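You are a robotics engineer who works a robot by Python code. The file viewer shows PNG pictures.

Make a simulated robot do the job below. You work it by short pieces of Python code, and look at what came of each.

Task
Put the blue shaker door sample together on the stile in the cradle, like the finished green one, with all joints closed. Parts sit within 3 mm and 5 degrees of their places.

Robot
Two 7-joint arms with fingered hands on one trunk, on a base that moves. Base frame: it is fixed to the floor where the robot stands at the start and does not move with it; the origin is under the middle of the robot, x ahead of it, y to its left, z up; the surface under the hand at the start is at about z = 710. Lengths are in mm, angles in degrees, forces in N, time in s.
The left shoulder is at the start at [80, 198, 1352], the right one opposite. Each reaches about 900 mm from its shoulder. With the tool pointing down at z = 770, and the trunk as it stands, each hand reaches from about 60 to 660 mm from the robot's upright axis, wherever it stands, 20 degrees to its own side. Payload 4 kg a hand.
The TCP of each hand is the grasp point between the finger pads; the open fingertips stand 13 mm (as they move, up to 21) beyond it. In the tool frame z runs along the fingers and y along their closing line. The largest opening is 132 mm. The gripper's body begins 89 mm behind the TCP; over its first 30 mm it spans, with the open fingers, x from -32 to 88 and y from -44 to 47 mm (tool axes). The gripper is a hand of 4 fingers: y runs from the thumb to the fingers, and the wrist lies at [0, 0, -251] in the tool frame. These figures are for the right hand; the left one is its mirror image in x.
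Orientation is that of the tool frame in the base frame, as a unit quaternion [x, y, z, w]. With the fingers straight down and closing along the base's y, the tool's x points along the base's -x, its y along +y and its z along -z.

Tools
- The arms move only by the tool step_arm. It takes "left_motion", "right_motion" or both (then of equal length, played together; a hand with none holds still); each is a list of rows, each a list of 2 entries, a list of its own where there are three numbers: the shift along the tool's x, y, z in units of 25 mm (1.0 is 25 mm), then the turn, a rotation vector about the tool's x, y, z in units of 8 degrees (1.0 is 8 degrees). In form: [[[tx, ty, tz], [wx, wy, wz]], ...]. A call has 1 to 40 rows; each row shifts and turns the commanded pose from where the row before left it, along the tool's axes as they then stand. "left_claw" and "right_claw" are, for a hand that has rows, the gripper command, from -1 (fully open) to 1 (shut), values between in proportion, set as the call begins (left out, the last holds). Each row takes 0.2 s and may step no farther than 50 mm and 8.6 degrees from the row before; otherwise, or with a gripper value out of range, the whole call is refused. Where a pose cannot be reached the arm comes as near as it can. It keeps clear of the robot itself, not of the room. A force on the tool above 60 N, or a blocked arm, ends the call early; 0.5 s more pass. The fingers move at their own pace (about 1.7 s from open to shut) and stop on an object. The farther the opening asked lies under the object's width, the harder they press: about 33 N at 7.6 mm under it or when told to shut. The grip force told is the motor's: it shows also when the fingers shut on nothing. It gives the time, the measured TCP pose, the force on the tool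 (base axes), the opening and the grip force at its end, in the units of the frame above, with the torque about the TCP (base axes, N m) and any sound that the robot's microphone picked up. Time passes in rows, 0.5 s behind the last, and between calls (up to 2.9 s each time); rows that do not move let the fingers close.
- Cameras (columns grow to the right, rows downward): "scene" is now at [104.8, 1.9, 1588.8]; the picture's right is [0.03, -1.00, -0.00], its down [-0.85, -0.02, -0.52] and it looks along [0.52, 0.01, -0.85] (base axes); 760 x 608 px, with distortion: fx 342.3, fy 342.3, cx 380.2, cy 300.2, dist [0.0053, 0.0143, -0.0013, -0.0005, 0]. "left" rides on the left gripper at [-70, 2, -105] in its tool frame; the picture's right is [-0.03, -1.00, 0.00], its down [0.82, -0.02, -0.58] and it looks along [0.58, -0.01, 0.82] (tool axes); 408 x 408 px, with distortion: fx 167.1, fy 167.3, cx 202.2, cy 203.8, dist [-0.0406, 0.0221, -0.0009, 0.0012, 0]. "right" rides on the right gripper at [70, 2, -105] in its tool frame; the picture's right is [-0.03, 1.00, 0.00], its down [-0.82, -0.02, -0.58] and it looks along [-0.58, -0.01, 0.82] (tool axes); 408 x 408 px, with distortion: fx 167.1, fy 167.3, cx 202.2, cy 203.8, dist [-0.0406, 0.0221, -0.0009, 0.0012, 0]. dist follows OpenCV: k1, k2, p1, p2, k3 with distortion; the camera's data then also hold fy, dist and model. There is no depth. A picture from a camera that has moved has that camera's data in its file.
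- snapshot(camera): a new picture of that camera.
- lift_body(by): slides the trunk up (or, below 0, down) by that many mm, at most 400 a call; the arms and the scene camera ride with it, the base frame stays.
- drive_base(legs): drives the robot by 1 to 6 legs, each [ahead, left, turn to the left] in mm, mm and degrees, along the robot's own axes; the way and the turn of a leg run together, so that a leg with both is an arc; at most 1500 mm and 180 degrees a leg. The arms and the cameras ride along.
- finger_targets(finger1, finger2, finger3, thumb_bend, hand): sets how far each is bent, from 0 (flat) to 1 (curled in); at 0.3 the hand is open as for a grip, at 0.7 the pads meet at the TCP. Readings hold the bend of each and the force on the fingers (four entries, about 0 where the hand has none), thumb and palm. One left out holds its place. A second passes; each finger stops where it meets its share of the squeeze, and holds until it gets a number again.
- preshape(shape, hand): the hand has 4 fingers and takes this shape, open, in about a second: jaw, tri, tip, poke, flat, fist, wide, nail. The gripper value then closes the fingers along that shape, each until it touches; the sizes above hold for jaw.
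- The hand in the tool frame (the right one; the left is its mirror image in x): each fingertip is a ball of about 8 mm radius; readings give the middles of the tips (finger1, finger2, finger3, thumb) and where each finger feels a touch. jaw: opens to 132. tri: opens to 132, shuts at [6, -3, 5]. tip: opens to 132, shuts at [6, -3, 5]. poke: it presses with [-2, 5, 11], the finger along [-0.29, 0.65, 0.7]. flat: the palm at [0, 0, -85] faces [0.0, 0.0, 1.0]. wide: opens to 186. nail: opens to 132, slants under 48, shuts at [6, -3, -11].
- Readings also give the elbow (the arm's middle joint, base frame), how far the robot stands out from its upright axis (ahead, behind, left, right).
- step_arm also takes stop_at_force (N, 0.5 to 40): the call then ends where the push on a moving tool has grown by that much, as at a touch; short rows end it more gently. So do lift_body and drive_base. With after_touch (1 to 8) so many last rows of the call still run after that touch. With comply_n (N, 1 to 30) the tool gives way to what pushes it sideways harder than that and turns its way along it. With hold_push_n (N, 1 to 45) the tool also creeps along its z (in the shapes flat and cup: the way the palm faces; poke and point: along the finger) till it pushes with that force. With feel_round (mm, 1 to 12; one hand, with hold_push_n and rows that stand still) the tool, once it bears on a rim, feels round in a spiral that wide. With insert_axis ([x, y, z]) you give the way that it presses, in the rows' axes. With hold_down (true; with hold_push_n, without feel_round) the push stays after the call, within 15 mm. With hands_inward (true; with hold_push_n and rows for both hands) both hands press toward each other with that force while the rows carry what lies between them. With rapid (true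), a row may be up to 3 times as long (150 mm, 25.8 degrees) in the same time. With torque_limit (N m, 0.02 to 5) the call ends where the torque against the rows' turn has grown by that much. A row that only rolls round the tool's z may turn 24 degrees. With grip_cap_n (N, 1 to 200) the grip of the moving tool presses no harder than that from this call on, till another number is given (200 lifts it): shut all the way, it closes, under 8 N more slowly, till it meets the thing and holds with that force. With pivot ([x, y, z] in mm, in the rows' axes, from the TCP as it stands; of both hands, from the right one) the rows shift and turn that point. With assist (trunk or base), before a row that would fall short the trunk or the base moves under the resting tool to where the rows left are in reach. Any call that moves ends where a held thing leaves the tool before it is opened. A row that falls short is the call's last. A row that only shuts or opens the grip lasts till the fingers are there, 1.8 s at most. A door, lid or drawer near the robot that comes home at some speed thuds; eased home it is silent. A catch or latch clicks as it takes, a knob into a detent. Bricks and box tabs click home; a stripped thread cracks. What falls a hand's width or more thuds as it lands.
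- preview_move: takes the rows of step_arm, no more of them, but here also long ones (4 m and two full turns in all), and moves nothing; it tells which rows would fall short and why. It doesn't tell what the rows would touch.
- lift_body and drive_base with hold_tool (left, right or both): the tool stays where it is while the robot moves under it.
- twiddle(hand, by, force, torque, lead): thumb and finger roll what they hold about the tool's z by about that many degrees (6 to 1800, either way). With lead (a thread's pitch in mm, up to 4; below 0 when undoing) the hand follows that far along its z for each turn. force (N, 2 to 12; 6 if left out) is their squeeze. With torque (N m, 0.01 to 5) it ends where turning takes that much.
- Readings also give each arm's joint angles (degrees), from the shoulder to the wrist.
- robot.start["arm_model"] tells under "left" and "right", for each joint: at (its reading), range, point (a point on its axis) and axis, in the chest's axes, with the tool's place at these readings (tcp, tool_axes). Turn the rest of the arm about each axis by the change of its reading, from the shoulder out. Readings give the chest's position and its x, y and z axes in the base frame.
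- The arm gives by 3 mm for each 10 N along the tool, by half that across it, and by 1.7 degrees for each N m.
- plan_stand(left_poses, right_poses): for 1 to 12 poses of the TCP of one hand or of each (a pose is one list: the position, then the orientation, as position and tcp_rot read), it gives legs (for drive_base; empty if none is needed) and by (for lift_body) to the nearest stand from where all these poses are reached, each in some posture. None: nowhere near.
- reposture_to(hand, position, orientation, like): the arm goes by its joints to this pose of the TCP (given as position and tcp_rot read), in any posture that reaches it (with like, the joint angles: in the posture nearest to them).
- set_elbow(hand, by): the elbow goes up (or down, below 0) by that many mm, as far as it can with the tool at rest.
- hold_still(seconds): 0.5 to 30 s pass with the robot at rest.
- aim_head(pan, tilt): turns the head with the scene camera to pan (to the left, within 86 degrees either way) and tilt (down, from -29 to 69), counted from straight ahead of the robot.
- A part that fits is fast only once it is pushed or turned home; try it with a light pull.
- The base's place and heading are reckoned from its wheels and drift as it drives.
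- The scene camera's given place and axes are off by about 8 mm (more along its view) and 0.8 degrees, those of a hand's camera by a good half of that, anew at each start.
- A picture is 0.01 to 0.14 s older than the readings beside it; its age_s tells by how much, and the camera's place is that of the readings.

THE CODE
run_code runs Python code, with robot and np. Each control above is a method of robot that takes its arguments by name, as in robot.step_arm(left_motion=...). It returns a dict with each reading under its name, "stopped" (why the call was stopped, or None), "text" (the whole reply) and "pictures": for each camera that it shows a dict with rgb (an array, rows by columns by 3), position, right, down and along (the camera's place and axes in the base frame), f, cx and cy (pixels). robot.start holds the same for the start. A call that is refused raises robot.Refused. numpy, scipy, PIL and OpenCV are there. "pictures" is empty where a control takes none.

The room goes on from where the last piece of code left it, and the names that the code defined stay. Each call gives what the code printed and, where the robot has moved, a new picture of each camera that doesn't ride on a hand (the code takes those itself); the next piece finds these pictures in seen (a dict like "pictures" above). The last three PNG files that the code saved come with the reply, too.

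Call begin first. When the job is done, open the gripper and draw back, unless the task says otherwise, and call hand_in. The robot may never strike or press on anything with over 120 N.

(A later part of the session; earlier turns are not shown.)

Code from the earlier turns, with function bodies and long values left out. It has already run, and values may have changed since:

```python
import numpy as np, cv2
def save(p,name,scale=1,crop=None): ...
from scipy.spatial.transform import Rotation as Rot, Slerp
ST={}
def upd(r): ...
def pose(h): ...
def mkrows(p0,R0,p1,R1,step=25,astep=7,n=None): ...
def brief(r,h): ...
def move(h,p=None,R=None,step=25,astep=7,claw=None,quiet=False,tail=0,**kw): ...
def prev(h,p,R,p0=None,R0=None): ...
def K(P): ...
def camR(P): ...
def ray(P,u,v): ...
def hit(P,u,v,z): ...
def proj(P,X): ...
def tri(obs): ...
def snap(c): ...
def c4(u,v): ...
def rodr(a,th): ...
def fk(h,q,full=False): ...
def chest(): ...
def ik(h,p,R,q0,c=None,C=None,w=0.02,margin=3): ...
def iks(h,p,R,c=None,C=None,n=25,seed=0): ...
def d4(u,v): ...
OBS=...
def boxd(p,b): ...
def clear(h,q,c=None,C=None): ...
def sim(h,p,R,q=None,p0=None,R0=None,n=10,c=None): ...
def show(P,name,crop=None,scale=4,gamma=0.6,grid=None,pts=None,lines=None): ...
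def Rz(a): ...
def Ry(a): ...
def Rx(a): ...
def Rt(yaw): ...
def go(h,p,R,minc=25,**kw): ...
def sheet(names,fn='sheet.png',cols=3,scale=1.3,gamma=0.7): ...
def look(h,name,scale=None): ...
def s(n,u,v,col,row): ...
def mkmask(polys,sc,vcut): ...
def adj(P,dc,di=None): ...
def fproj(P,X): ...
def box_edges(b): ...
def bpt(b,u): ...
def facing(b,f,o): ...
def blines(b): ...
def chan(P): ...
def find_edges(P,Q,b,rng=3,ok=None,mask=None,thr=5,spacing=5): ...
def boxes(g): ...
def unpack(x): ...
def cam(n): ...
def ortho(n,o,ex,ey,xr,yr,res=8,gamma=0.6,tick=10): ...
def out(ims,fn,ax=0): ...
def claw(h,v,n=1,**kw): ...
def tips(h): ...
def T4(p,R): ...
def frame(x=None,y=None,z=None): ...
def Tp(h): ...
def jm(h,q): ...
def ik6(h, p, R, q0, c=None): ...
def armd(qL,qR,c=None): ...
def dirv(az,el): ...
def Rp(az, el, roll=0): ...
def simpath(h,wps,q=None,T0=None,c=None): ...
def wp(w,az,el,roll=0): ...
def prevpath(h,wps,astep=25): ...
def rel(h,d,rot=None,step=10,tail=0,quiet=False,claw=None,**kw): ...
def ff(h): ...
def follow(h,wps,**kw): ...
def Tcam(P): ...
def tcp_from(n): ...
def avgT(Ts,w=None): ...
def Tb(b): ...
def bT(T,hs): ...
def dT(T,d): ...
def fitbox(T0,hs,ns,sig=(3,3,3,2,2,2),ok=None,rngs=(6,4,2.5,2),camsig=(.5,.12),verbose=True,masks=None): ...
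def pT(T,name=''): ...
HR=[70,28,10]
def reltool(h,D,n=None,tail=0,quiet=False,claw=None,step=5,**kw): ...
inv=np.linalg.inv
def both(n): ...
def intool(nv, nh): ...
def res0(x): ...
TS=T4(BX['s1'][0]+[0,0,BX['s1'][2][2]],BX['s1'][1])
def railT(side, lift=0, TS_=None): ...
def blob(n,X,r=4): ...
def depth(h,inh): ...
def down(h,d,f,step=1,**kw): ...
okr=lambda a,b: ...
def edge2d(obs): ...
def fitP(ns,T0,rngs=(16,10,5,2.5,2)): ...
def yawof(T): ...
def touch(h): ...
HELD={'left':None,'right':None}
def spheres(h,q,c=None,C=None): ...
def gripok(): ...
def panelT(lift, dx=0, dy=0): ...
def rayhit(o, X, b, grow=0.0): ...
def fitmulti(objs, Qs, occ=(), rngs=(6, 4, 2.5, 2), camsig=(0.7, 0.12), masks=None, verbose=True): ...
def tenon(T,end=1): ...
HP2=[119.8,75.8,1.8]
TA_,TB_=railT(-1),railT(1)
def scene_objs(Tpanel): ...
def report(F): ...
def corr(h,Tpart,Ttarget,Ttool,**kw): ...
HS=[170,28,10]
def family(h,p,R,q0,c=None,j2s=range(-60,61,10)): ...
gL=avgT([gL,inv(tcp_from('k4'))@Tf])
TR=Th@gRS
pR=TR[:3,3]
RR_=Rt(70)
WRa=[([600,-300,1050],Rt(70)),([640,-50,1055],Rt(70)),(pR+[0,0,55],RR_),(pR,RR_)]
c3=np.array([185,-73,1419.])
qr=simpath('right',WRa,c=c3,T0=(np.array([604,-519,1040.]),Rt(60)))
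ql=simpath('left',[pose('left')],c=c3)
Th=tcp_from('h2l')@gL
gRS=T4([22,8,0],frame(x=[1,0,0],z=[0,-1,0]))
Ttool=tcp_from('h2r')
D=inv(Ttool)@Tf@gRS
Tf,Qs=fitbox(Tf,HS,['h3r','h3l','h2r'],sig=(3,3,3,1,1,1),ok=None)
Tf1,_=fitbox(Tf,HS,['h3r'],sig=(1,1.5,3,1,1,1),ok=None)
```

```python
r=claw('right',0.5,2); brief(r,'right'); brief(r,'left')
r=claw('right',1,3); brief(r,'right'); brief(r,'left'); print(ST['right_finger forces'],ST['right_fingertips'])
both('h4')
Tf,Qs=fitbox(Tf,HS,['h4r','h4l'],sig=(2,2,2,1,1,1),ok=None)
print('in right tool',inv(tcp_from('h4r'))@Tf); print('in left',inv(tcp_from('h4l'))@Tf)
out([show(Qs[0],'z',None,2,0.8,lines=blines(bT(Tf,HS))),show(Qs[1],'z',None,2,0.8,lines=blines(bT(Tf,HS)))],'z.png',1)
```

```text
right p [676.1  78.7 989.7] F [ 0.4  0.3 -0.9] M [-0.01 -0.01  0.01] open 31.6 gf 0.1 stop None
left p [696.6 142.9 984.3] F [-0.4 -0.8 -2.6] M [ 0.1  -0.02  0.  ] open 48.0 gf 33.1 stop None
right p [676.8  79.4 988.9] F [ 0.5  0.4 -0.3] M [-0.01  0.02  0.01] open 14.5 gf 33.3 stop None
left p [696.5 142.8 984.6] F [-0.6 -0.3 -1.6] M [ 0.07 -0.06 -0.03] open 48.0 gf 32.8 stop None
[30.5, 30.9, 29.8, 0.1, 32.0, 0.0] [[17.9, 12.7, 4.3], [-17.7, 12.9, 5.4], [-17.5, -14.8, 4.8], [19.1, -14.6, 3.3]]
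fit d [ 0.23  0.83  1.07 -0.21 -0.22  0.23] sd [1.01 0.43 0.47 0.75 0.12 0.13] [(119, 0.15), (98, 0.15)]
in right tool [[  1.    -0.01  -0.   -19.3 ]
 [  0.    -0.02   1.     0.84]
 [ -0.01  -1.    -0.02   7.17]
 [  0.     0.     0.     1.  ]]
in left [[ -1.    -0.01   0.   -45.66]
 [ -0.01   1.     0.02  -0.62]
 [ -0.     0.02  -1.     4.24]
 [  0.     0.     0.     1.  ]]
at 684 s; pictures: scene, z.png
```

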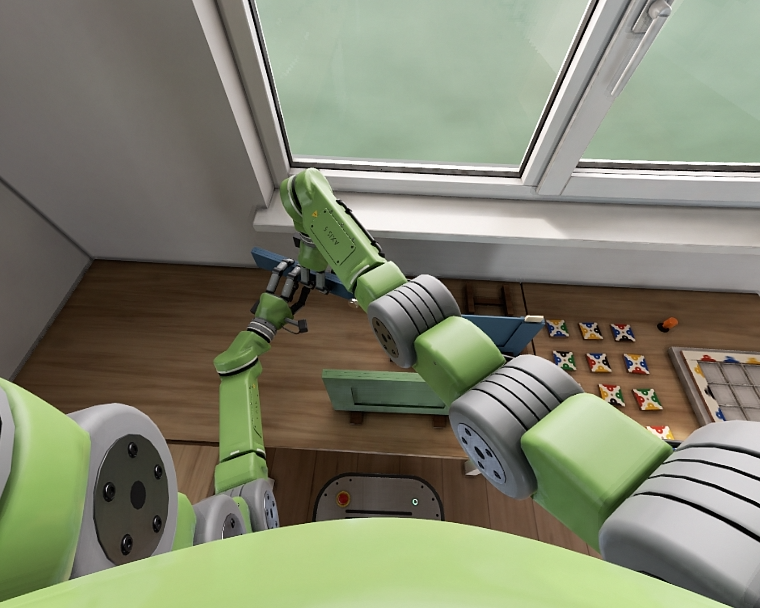

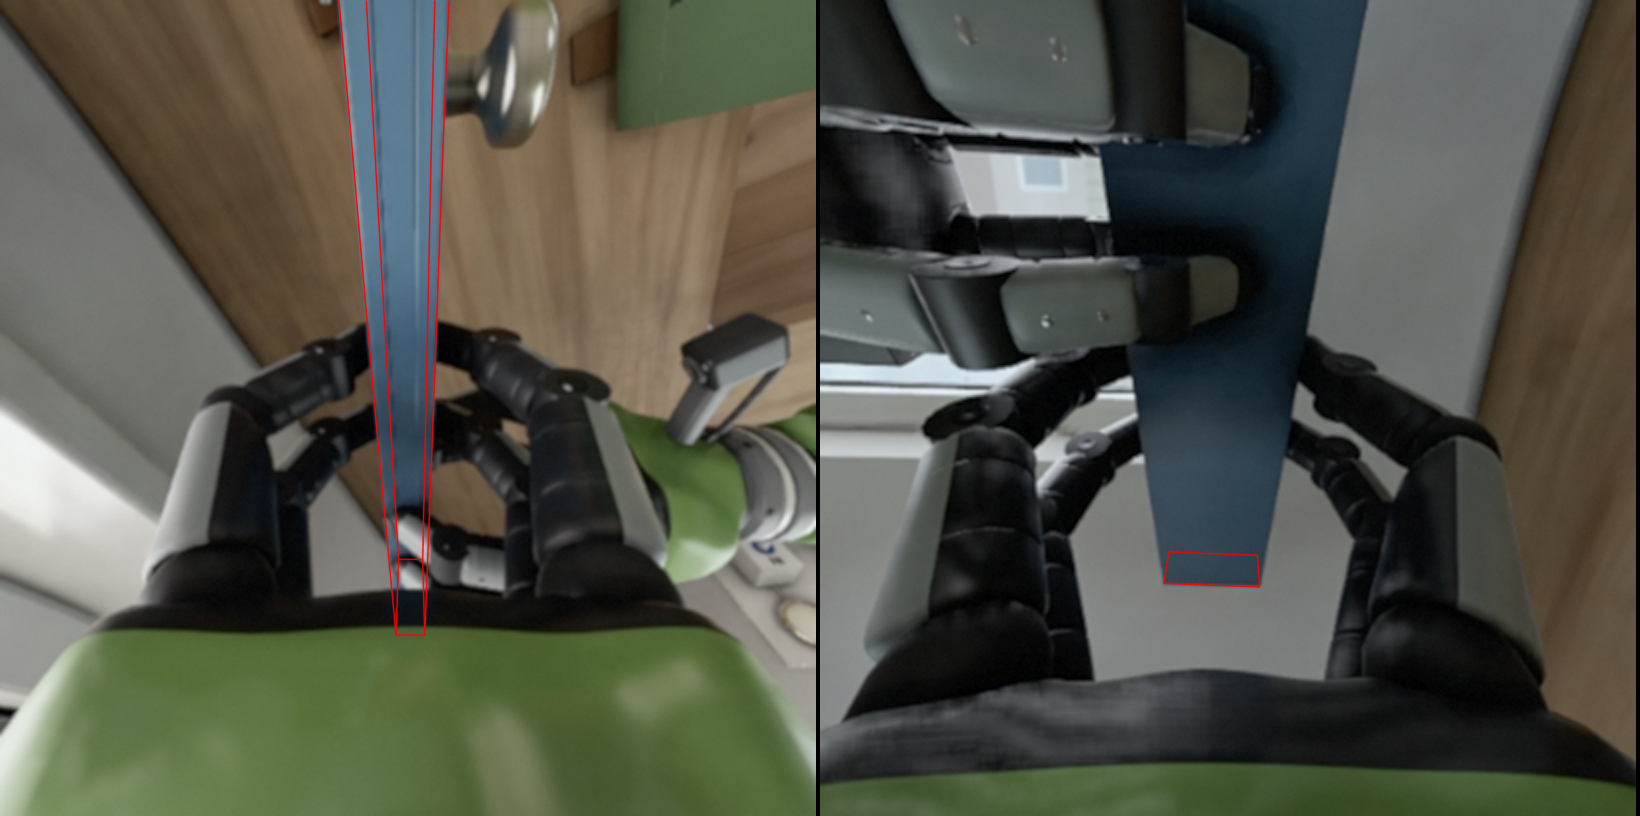

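```python
r=claw('left',-0.25,2); brief(r,'left'); brief(r,'right')
HELD['left']=None
r=reltool('left',T4([0,0,-60],np.eye(3)),step=8,stop_at_force=4,tail=1); brief(r,'right')
both('h5')
Tf,Qs=fitbox(Tf,HS,['h5r','h5l'],sig=(2,2,2,1,1,1),ok=None)
gR=inv(tcp_from('h5r'))@Tf; print(gR); HELD['right']=(gR,HS,10)
out([show(Qs[0],'z',None,2,0.8,lines=blines(bT(Tf,HS))),show(Qs[1],'z',None,2,0.8,lines=blines(bT(Tf,HS)))],'z.png',1)
```

```text
left p [696.1 140.8 983.8] F [ 0.  -0.1  0.5] M [-0.01  0.    0.02] open 79.9 gf 0.1 stop None
right p [676.8  79.4 988.6] F [-0.8  0.3  0. ] M [-0.03  0.03 -0.03] open 14.5 gf 32.6 stop None
left p [640.4 161.6 986.7] F [-0.5  0.2  0.1] M [-0.01  0.    0.01] open 79.9 gf 0.0 stop None
right p [676.6  79.3 988.7] F [ 0.6  0.  -0.4] M [-0.08  0.02  0.02] open 14.5 gf 33.0 stop None
fit d [-0.1  -0.19 -0.13 -0.13 -0.19  0.16] sd [1.02 0.45 0.52 0.78 0.12 0.13] [(149, 0.17), (125, 0.11)]
[[  1.    -0.01  -0.01 -19.66]
 [  0.    -0.02   1.     0.53]
 [ -0.01  -1.    -0.02   7.14]
 [  0.     0.     0.     1.  ]]
at 689 s; pictures: scene, z.png
```

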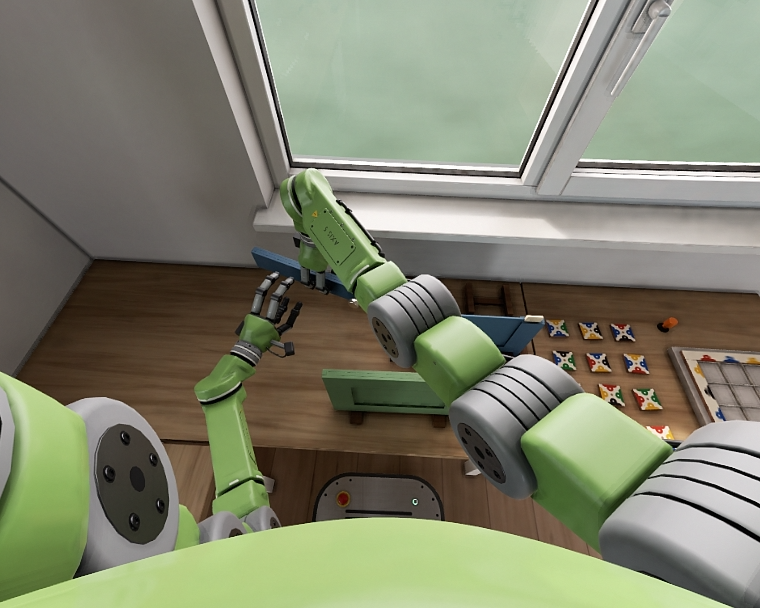

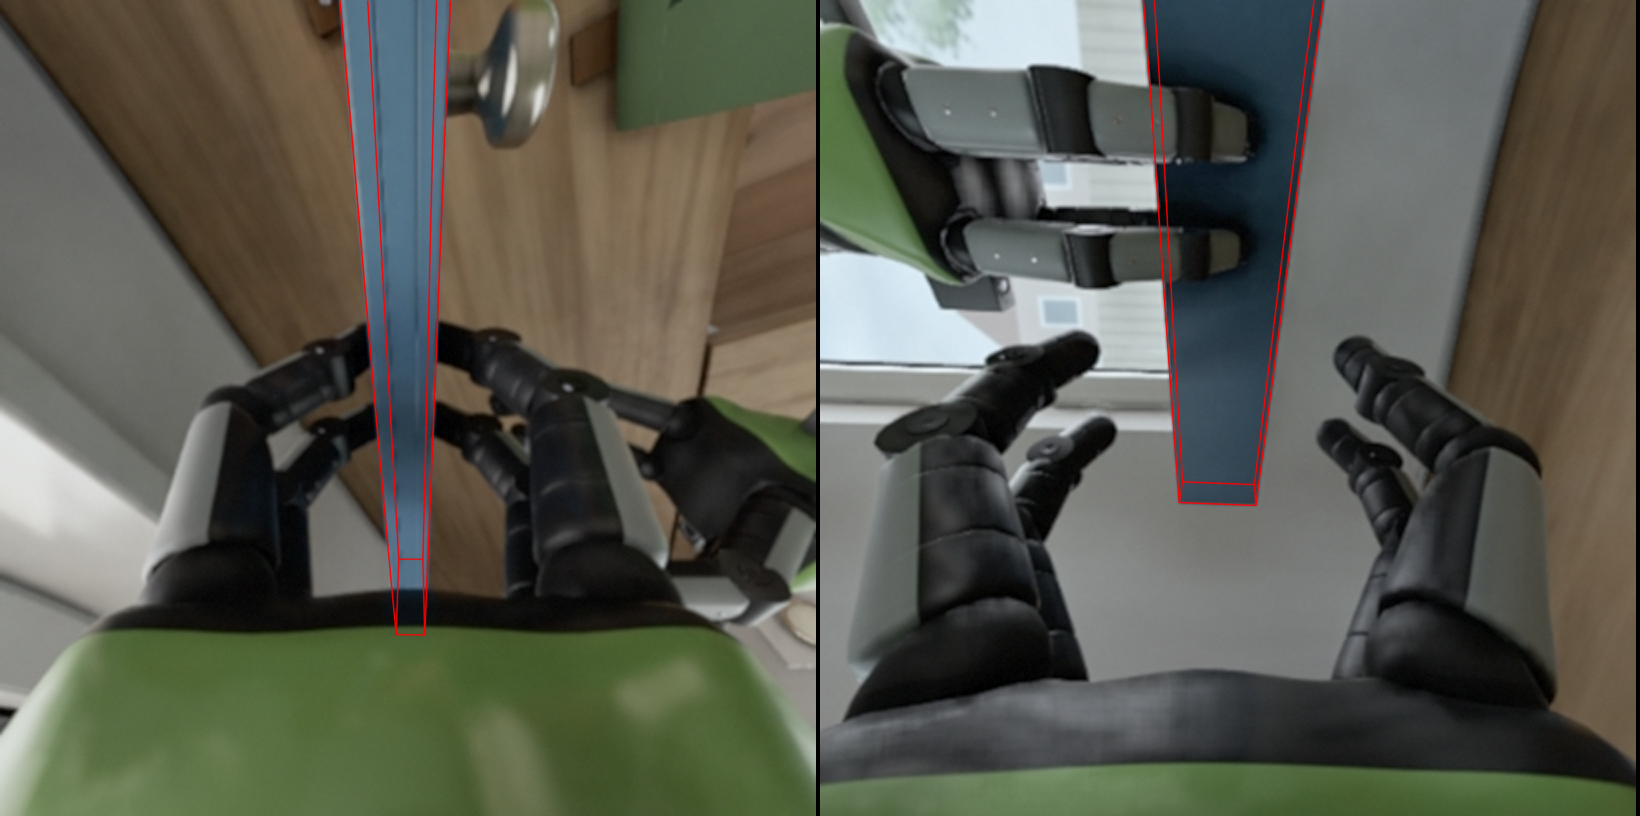

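```python
print(HR,HP2); print(inv(TS)@TA_); print(inv(TS)@TB_)
def topT(lift,dx=0,dy=0): return TS@T4([dx,dy,168+lift],frame(x=[-1,0,0],z=[0,1,0]))
print(topT(0))
Tt=topT(55)@inv(gR); print(Tt)
p,R=pose('right')
W=[(p+[5,-15,22],R),([650,-130,1012],Rt(80)),(Tt[:3,3],Tt[:3,:3])]
simpath('right',W); prevpath('right',W)
```

```text
[70, 28, 10] [119.8, 75.8, 1.8]
[[   0.    1.    0. -142.]
 [   0.   -0.    1.    0.]
 [   1.    0.    0.   70.]
 [   0.    0.    0.    1.]]
[[  0.  -1.  -0. 142.]
 [  0.   0.  -1.   0.]
 [  1.   0.   0.  70.]
 [  0.   0.   0.   1.]]
[[  -0.02    0.     -1.    630.51]
 [  -1.      0.      0.02 -288.91]
 [   0.      1.      0.    946.5 ]
 [   0.      0.      0.      1.  ]]
[[  -0.02   -1.      0.02  630.58]
 [  -1.      0.02    0.01 -308.67]
 [  -0.01   -0.02   -1.   1008.39]
 [   0.      0.      0.      1.  ]]
sim right [ 681.6   64.3 1010.7] q [-34.  42.  23.  32. 140. 119.  14.] maxerr 0 {'railB': (42, 'part'), 'door': (42, 'part')}
sim right [ 650. -130. 1012.] q [-17.   4.  57.  47. 128. 138. -26.] maxerr 0 {'railB': (24, 'part'), 'door': (24, 'part')}
sim right [ 630.58 -308.67 1008.39] q [  6. -10.  68.  50. 129. 137. -56.] maxerr 0 {'railA': (21, 'part'), 'railB': (21, 'part'), 'door': (21, 'part')}
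7 every row is in reach
at 689 s; pictures: scene
```

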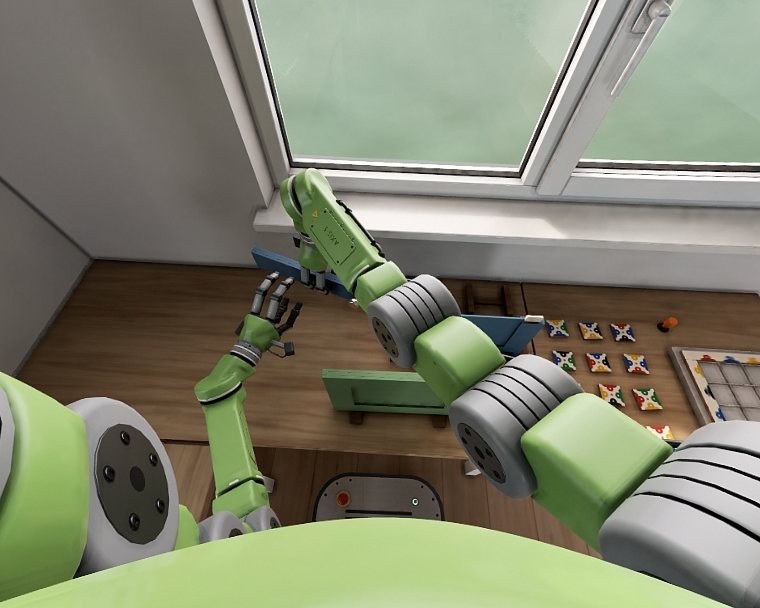

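```python
follow('right',W,minc=15,step=15,astep=3)
both('m0'); look('scene','m0s')
out([show(cam('m0r'),'z',None,2,0.8,lines=blines(tenon(TA_))+blines(tenon(TB_))+blines(bT(tcp_from('m0r')@gR,HS)))],'z.png',1)
```

```text
right p [ 682.    64.9 1011. ] F [-0.6 -0.5 -2.6] M [-0.07  0.02 -0.02] open 14.5 gf 33.3 stop None
   err [0.4 0.6 0.3] ang 0.0 J [-34.0, 42.1, 23.0, 32.4, 140.0, 119.7, 13.7]
   clearance (43, 'door', 'part')
right p [ 651.  -130.7 1011.7] F [ 0.1  0.1 -2.8] M [-0.07 -0.03 -0.01] open 14.5 gf 32.9 stop None
   err [ 1.  -0.7 -0.3] ang 0.3 J [-16.9, 3.6, 57.5, 46.6, 128.2, 137.3, -24.8]
   clearance (25, 'door', 'part')
right p [ 629.3 -309.3 1009.3] F [-0.9 -0.5 -2.8] M [-0.08 -0.01  0.02] open 14.5 gf 32.4 stop None
   err [-1.28 -0.63  0.91] ang 0.5 J [5.4, -10.7, 69.8, 48.7, 129.4, 136.2, -55.5]
   clearance (22, 'door', 'part')
at 697 s; pictures: scene, z.png
```

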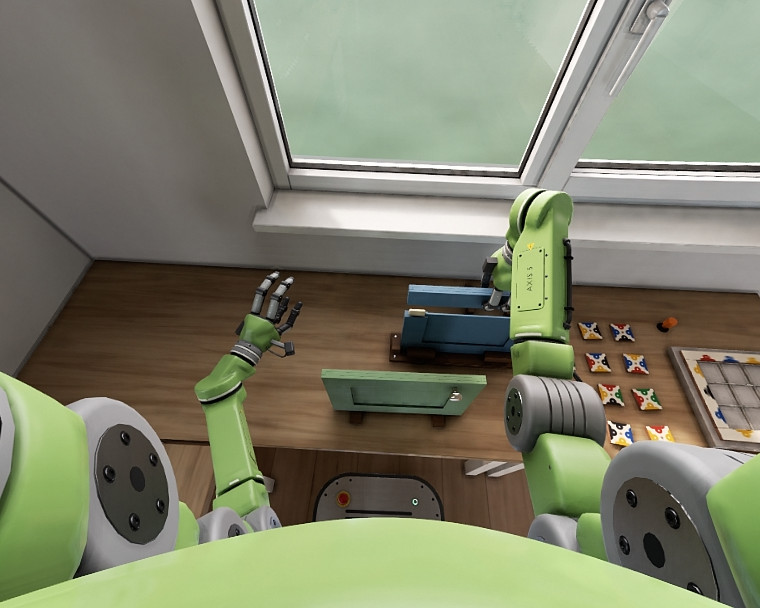

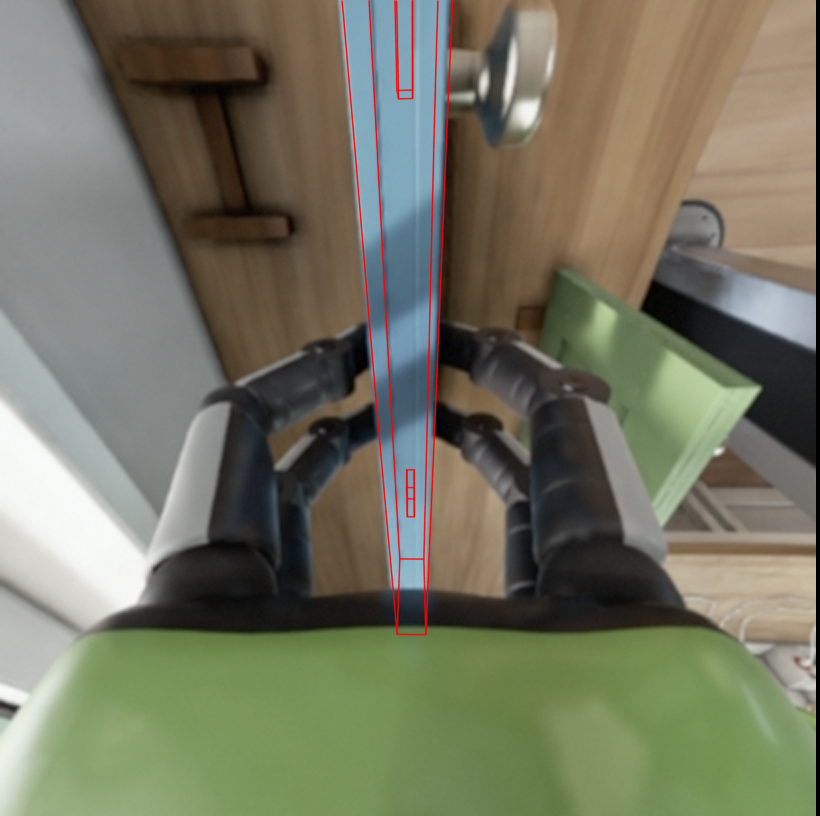

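```python
def campose(c,az,el,roll=0):
    R=Rp(az,el,roll); return (np.array(c,float)-R@np.array([-70,2,-105.]),R)
OBS['top']=([612,-465,940],[650,-112,1035])
for nm,v in dict(V1=campose([636,35,950],-80,10),V2=campose([560,30,960],-60,10),V3=campose([710,35,960],-90,10),V4=campose([636,35,960],-70,0),V5=campose([680,40,960],-75,0)).items():
    print(nm,v[0],'wrist',v[0]-251*v[1][:,2])
    mid=wp([470,215,960],-35,5,45)
    q=simpath('left',[mid,v]); print('   armd',armd(q,ST['right_joint angles'])); prevpath('left',[mid,v])
```

```text
V1 [654.1  -79.15 899.3 ] wrist [611.17 164.28 855.71]
sim left [674.82  71.58 981.88] q [ 18.  -9.  11.  70. -89.  67.  91.] maxerr 0 {'green': (61, 'cam')}
sim left [654.1  -79.15 899.3 ] q [   5.   27.   -7.   30. -114.  109.  105.] maxerr 51 {'green': (40, 'fa'), 'railB': (71, 'kn'), 'door': (67, 'kn'), 'top': (65, 'kn')}
   armd 76.69476513739438
5 left hand would fall short: row 5 (row 5: the arm is stretched; short by 47.0 mm and 18.0 degrees; the last pose is in reach with the trunk moved by -150.0 mm; with assist the robot looks for a place from which the rows are in reach)
V2 [616.05 -71.08 909.3 ] wrist [492.45 142.99 865.71]
sim left [674.82  71.58 981.88] q [ 18.  -9.  11.  70. -89.  67.  91.] maxerr 0 {'green': (61, 'cam')}
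sim left [616.05 -71.08 909.3 ] q [  3.  12.  -2.  37. -92.  93. 104.] maxerr 0 {'green': (12, 'wr'), 'railB': (75, 'kn'), 'door': (70, 'kn'), 'top': (74, 'kn')}
   armd 94.60698069776254
5 every row is in reach
V3 [708.   -80.56 909.3 ] wrist [708.   166.63 865.71]
sim left [674.82  71.58 981.88] q [ 18.  -9.  11.  70. -89.  67.  91.] maxerr 0 {'green': (61, 'cam')}
sim left [708.   -80.56 909.3 ] q [   5.   47.  -15.   13. -126.  120.   96.] maxerr 103 {'green': (78, 'fa'), 'railB': (66, 'kn'), 'door': (63, 'kn'), 'top': (55, 'kn')}
   armd 61.96437685309843
5 left hand would fall short: row 4, 5 (row 4: the arm is stretched; short by 13.0 mm and 6.0 degrees; the last pose is in reach with the trunk moved by -250.0 mm; with assist the robot looks for a place from which the rows are in reach)
V4 [670.03 -64.35 890.  ] wrist [584.19 171.51 890.  ]
sim left [674.82  71.58 981.88] q [ 18.  -9.  11.  70. -89.  67.  91.] maxerr 0 {'green': (61, 'cam')}
sim left [670.03 -64.35 890.  ] q [   7.   28.   -8.   29. -109.   94.  111.] maxerr 14 {'green': (46, 'fa'), 'railB': (61, 'kn'), 'door': (58, 'kn'), 'top': (56, 'kn')}
   armd 72.96660160547114
5 left hand would fall short: row 5 (row 5: the arm is stretched; short by 13.0 mm and 4.0 degrees; the last pose is in reach with the trunk moved by -100.0 mm; with assist the robot looks for a place from which the rows are in reach)
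V5 [705.24 -61.94 890.  ] wrist [640.28 180.51 890.  ]
sim left [674.82  71.58 981.88] q [ 18.  -9.  11.  70. -89.  67.  91.] maxerr 0 {'green': (61, 'cam')}
sim left [705.24 -61.94 890.  ] q [   7.   36.  -10.   25. -115.   98.  111.] maxerr 45 {'green': (63, 'fa'), 'railB': (60, 'kn'), 'door': (60, 'kn'), 'top': (55, 'kn')}
   armd 60.90976111304208
5 left hand would fall short: row 5 (row 5: the arm is stretched; short by 37.0 mm and 14.0 degrees; the last pose is in reach with the trunk moved by -150.0 mm; with assist the robot looks for a place from which the rows are in reach)
at 697 s; pictures: scene
```

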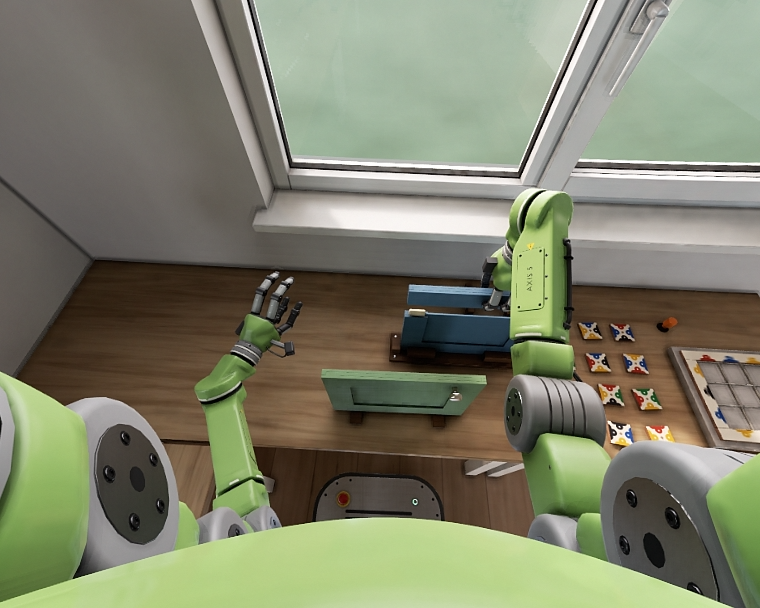

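```python
def camdirs(R,c,X):
    v=R.T@(np.array(X,float)-c); ax=np.array([.58,-.01,.82]); rt=np.array([-.03,-1,0]); dn=np.array([.82,-.02,-.58])
    return np.array([202+167*(v@rt)/(v@ax),204+167*(v@dn)/(v@ax)]) if v@ax>0 else np.array([999,999])
q0=np.array(ST['left_joint angles']); p0,R0=pose('left')
def evalv(c,az,el,roll):
    p,R=campose(c,az,el,roll); q=q0.copy(); rv=Rot.from_matrix(R0.T@R).as_rotvec(); em=0
    for t in np.linspace(0,1,7)[1:]:
        q,e=ik('left',p0+(p-p0)*t,R0@Rot.from_rotvec(rv*t).as_matrix(),q); em=max(em,e)
    cl=min((v[0],k,v[1]) for k,v in clear('left',q).items())
    return p,R,q,em,cl,camdirs(R,np.array(c,float),[633,-140,940])
for c in ([636,40,950],):
  for az in(-45,-60,-75):
    for el in(-10,-25,-40):
      for roll in(30,90,135,180,225):
        p,R,q,em,cl,uv=evalv(c,az,el,roll)
        if em<1 and cl[0]>30 and 30<uv[0]<380 and 20<uv[1]<260: print(c,az,el,roll,np.round(p),np.round(q),cl,np.round(uv))
```

```text
[636, 40, 950] -60 -10 180 [ 696.  -59. 1001.] [   4.    3.    7.   76. -121.   76.  -20.] (42, 'top', 'kn') [ 87. 109.]
[636, 40, 950] -60 -10 225 [650. -81. 982.] [   1.   -3.    4.   83. -118.   71.  -65.] (40, 'green', 'fa') [147. 178.]
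[636, 40, 950] -60 -25 135 [738. -35. 949.] [   5.   12.   10.   63. -137.   77.   30.] (62, 'top', 'kn') [31. 29.]
[636, 40, 950] -60 -25 225 [653. -85. 952.] [  -2.   -3.    8.   86. -139.   72.  -50.] (40, 'top', 'kn') [175. 206.]
[636, 40, 950] -60 -40 225 [651. -82. 922.] [  -7.   -2.   11.   86. -160.   78.  -38.] (36, 'top', 'kn') [198. 236.]
[636, 40, 950] -75 -10 135 [714. -55. 979.] [   7.   24.    2.   50. -127.   96.    3.] (63, 'top', 'kn') [139.  51.]
[636, 40, 950] -75 -10 180 [ 668.  -71. 1001.] [   6.   11.    5.   69. -128.   96.  -32.] (49, 'top', 'kn') [147. 112.]
[636, 40, 950] -75 -10 225 [619. -81. 982.] [   5.    3.    3.   78. -128.   95.  -78.] (56, 'top', 'kn') [180. 145.]
[636, 40, 950] -75 -25 135 [715. -58. 949.] [   4.   20.    7.   55. -141.   92.   15.] (50, 'top', 'kn') [104.  99.]
[636, 40, 950] -75 -25 180 [670. -80. 969.] [   2.    9.    9.   73. -144.   94.  -22.] (32, 'top', 'kn') [151. 163.]
[636, 40, 950] -75 -25 225 [620. -85. 952.] [   1.    2.    6.   83. -143.   93.  -67.] (34, 'top', 'kn') [209. 178.]
[636, 40, 950] -75 -40 135 [714. -54. 919.] [   1.   19.   10.   57. -158.   92.   24.] (42, 'top', 'kn') [ 67. 140.]
at 697 s; pictures: none, as the robot has not moved
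```

```python
V1=campose([636,40,948],-70,-18,160)
mid=(np.array([690,60,1000.]),Rp(-45,-8,125))
q=simpath('left',[mid,V1]); print(armd(q,ST['right_joint angles'])); prevpath('left',[mid,V1])
follow('left',[mid,V1],claw=-1)
both('v1')
Tt=tcp_from('v1r')@gR
L=blines(tenon(TA_))+blines(tenon(TB_))+blines(bT(Tt,HS))+blines(bT(TB_,HR))
out([show(cam('v1l'),'z',None,2.3,0.7),show(cam('v1l'),'z',None,2.3,0.7,lines=L)],'z.png',1)
```

```text
sim left [ 690.   60. 1000.] q [  19.   -6.   12.   80. -118.   75.   33.] maxerr 0 {'green': (59, 'cam')}
sim left [701.3  -63.91 977.46] q [   5.   12.    8.   66. -133.   88.   -5.] maxerr 0 {'green': (74, 'fa0'), 'railB': (70, 'kn'), 'door': (70, 'kn'), 'top': (43, 'kn')}
40.22973383111511
4 every row is in reach
left p [689.2  62.4 999.1] F [-0.4  0.3  0. ] M [0.03 0.03 0.02] open 130.9 gf 0.0 stop None
   err [-0.8  2.4 -0.9] ang 0.4 J [19.6, -6.4, 12.5, 79.5, -117.7, 75.3, 32.5]
left p [702.  -63.5 974.8] F [-0.5  0.2  0.2] M [0.   0.01 0.  ] open 130.9 gf 0.0 stop None
   err [ 0.7   0.41 -2.66] ang 0.4 J [4.9, 11.9, 8.8, 64.5, -133.3, 88.9, -6.5]
   clearance (41, 'top', 'kn')
at 701 s; pictures: scene, z.png
```

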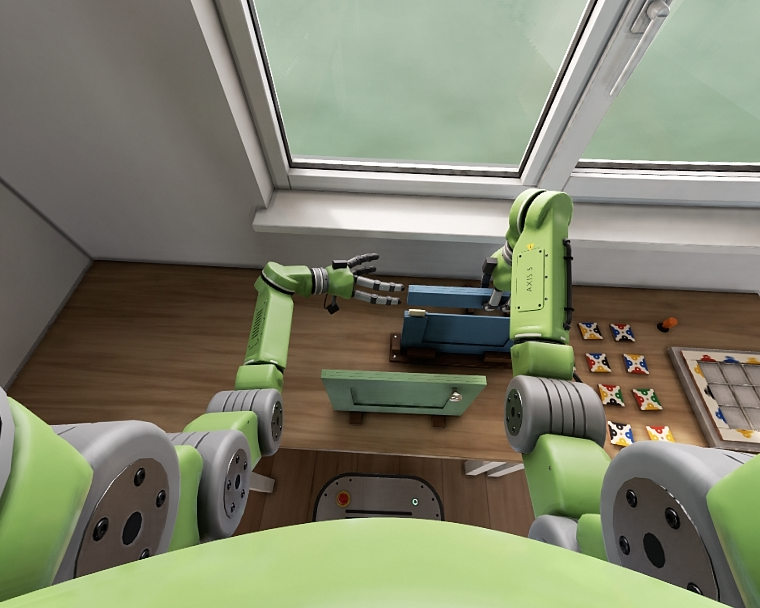

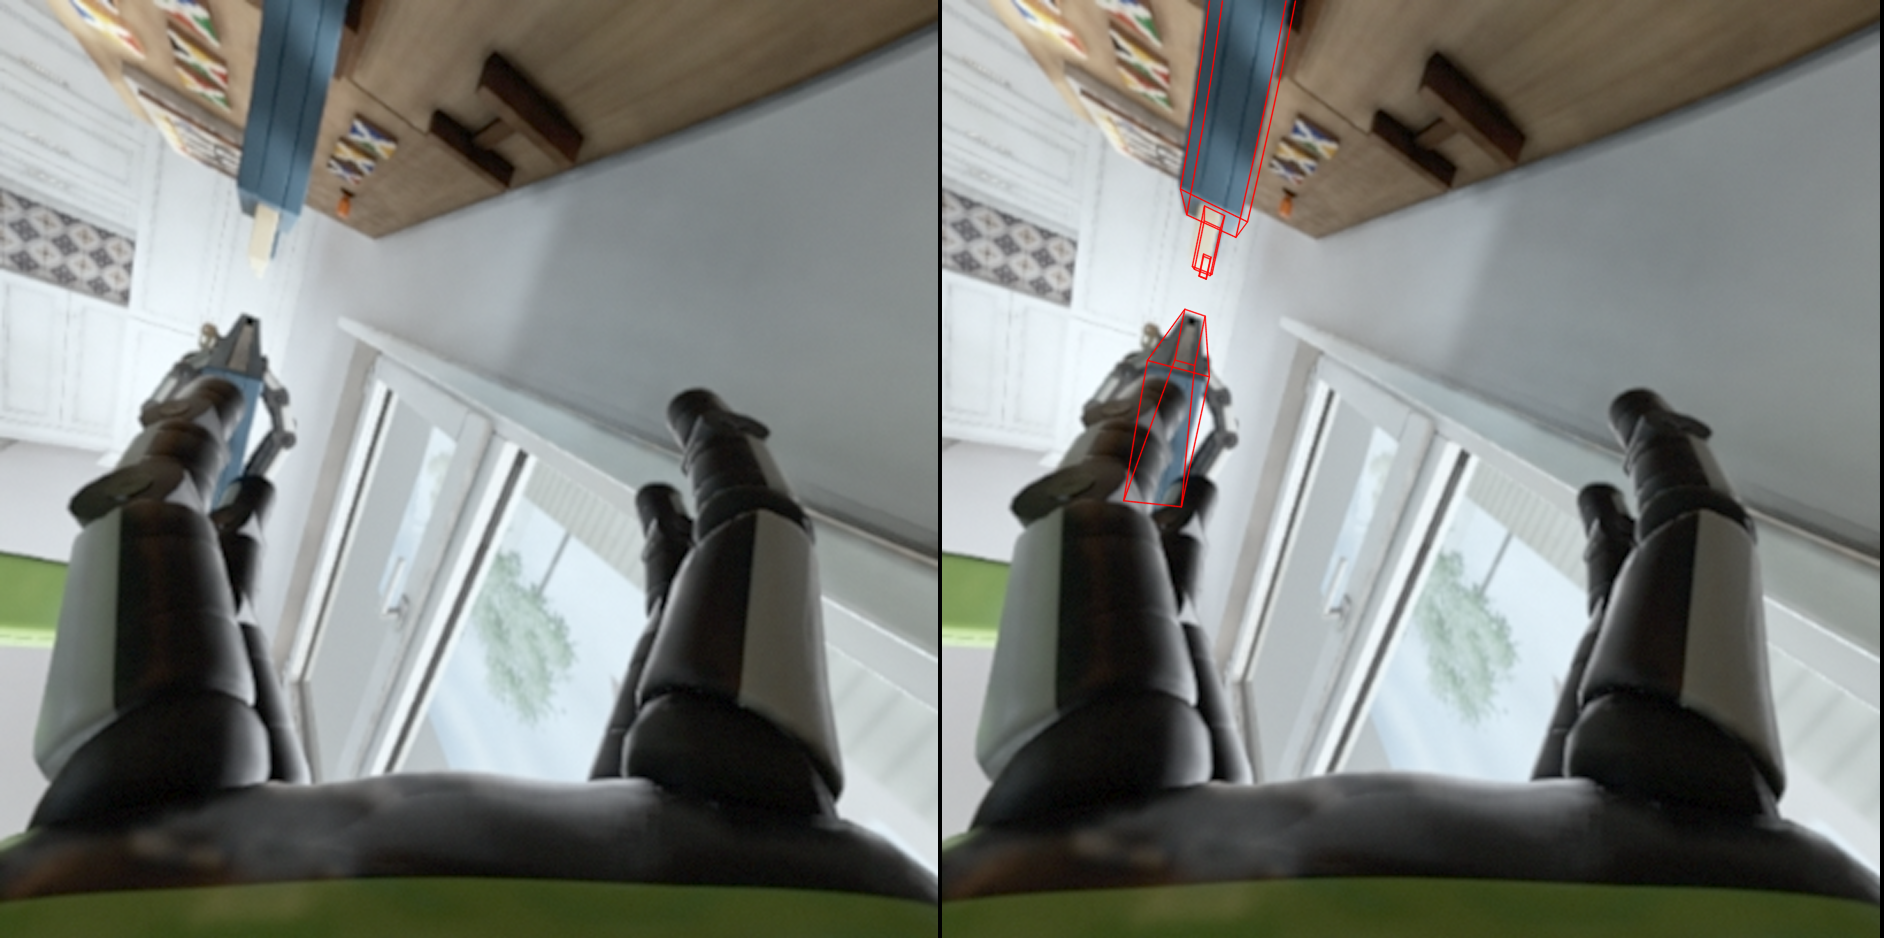

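```python
def virt(Q,target,up=(0,0,1),f=900,W=500,H=700,gamma=0.8):
    c=np.array(Q['position'],float); a=np.array(target,float)-c; a/=np.linalg.norm(a); r=np.cross(a,up); r/=np.linalg.norm(r); d=np.cross(a,r)
    u,v=np.meshgrid(np.arange(W)-W/2,np.arange(H)-H/2)
    X=c+100*(a+u[...,None]/f*r+v[...,None]/f*d)
    uv=fproj(Q,X.reshape(-1,3))[0].reshape(H,W,2).astype(np.float32)
    im=cv2.remap(Q['rgb'],uv[...,0],uv[...,1],cv2.INTER_CUBIC)
    im=(255*(im/255.)**gamma).astype(np.uint8)
    def pr(P):
        P=np.atleast_2d(P)-c; return np.c_[W/2+f*(P@r)/(P@a),H/2+f*(P@d)/(P@a)]
    return np.ascontiguousarray(im),pr
def vshow(Q,target,lines=(),**kw):
    im,pr=virt(Q,target,**kw); im2=im.copy()
    for l in lines:
        P=pr(np.array([l[0],l[1]])); cv2.line(im2,tuple(np.round(P[0]*16).astype(int)),tuple(np.round(P[1]*16).astype(int)),(255,0,0),1,cv2.LINE_AA,4)
    return im,im2
from PIL import Image
def save(ims,name='z.png'):
    H=max(i.shape[0] for i in ims); Image.fromarray(np.hstack([np.pad(i,((0,H-i.shape[0]),(0,4),(0,0))) for i in ims])).save(name)
print(L[0])
Tt=avgT([tcp_from('v1r'),Tp('right')])@gR; print(inv(TS)@Tt)
r=rel('right',[0,0,-25],step=5,stop_at_force=2)
V1=campose([634,35,942],-78,-20,170)
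go('left',*V1)
both('v2')
Tt=tcp_from('v2r')@gR
L=blines(tenon(TA_))+blines(tenon(TB_))+blines(bT(Tt,HS))+blines(bT(TB_,HR))
save(vshow(cam('v2l'),[633,-130,945],L,f=1100,W=500,H=900))
```

```text
(array([ 630.29, -449.04,  918.5 ]), array([ 630.29, -449.04,  938.5 ]))
[[ -1.     0.01  -0.    -1.19]
 [ -0.    -0.     1.     0.74]
 [  0.01   1.     0.   223.91]
 [  0.     0.     0.     1.  ]]
right p [ 630.1 -309.9  985.1] F [-0.6  0.7 -3. ] M [-0.04 -0.04  0.01] open 14.5 gf 33.2 stop None
left p [674.6 -83.7 971.9] F [ 0.5 -0.3 -0.1] M [0.07 0.02 0.01] open 130.9 gf 0.2 stop None
   err [ 1.39 -2.18  1.36] ang 0.6 J [3.1, 11.5, 9.2, 66.0, -139.1, 95.9, -19.1]
   clearance (31, 'top', 'kn')
at 704 s; pictures: scene, z.png
```

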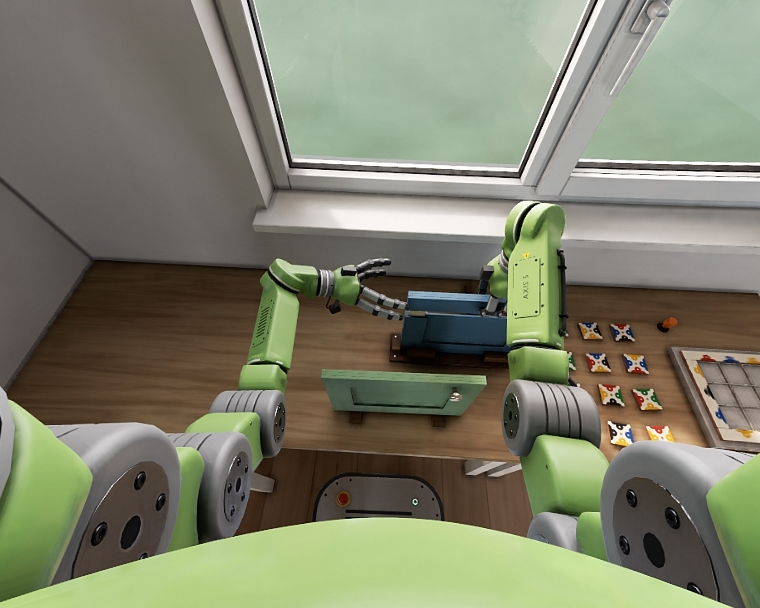

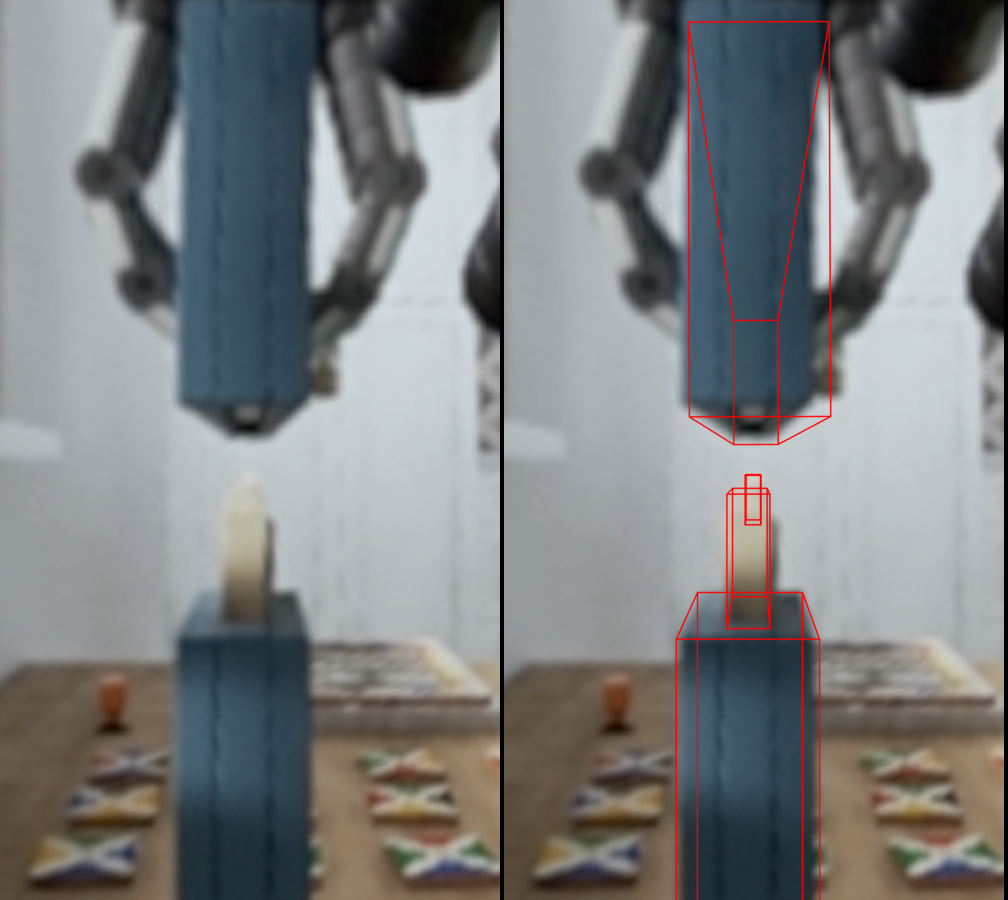

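```python
OBS['top']=([615,-465,940],[648,-115,1010])
V2=campose([555,25,965],-55,-22,175)
V3=campose([705,20,955],-85,-20,190)
for v in (V2,V3):
    q=simpath('left',[v]); print(armd(q,ST['right_joint angles'])); prevpath('left',[v])
```

```text
sim left [632.42 -71.45 990.16] q [  -1.  -15.   16.   94. -138.   70.    6.] maxerr 0 {'green': (59, 'cam'), 'railB': (61, 'kn'), 'door': (58, 'kn'), 'top': (32, 'kn')}
57.54910878790713
1 every row is in reach
sim left [ 705.52 -102.79  984.19] q [   1.   27.    4.   51. -140.  100.  -47.] maxerr 0 {'green': (72, 'fa0'), 'sill': (66, 'kn'), 'railB': (49, 'kn'), 'door': (49, 'kn'), 'top': (29, 'kn')}
23.154861213076153
1 every row is in reach
at 704 s; pictures: scene
```

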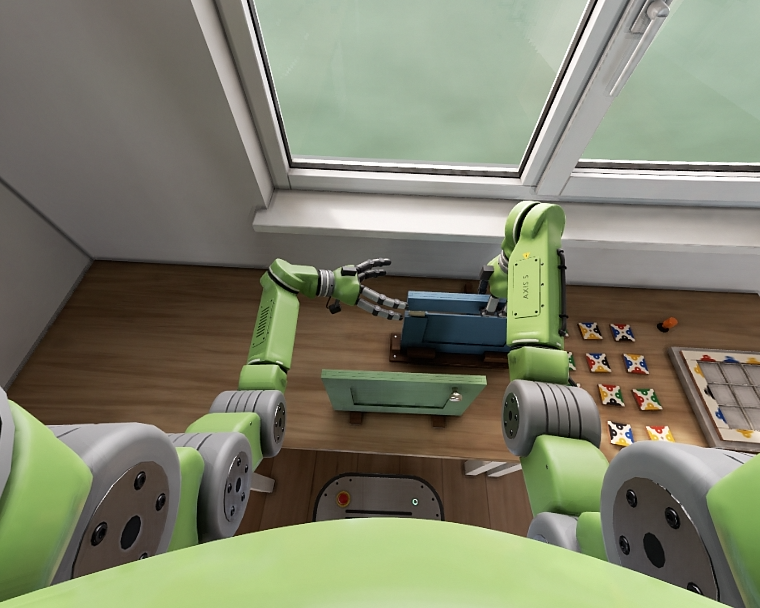

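```python
V2=campose([555,35,962],-58,-22,175)
V3=campose([715,40,955],-88,-20,190)
go('left',*V2); both('v3')
go('left',*campose([634,50,945],-78,-20,175))
go('left',*V3); both('v4')
Tt=tcp_from('v2r')@gR
L=blines(tenon(TA_))+blines(tenon(TB_))+blines(bT(Tt,HS))+blines(bT(TB_,HR))+blines(bT(TA_,HR))
a=vshow(cam('v3l'),[633,-190,945],L,f=1100,W=600,H=800); b=vshow(cam('v4l'),[633,-190,945],L,f=1100,W=600,H=800)
save([a[0],b[0]],'z.png'); save([a[1],b[1]],'z2.png')
```

```text
left p [626.8 -64.9 988.9] F [-1.4 -0.9  0.1] M [ 0.   -0.03  0.  ] open 130.9 gf 0.1 stop None
   err [-0.46  0.47  1.74] ang 0.5 J [1.5, -13.9, 16.1, 92.7, -138.9, 75.8, 0.9]
   clearance (58, 'green', 'cam')
left p [669.3 -67.7 974. ] F [0.1 0.8 0. ] M [-0.02  0.01  0.  ] open 130.9 gf 0.0 stop None
   err [ 1.92  0.4  -0.45] ang 0.6 J [5.3, 10.4, 9.8, 66.4, -139.6, 99.0, -26.2]
   clearance (52, 'top', 'kn')
left p [707.5 -82.8 982.6] F [0.1 0.2 0.1] M [0.03 0.02 0.01] open 130.9 gf 0.1 stop None
   err [-1.59 -0.15 -1.59] ang 0.2 J [3.3, 31.9, 2.4, 44.9, -143.4, 106.2, -54.6]
   clearance (52, 'top', 'kn')
at 707 s; pictures: scene, z.png, z2.png
```

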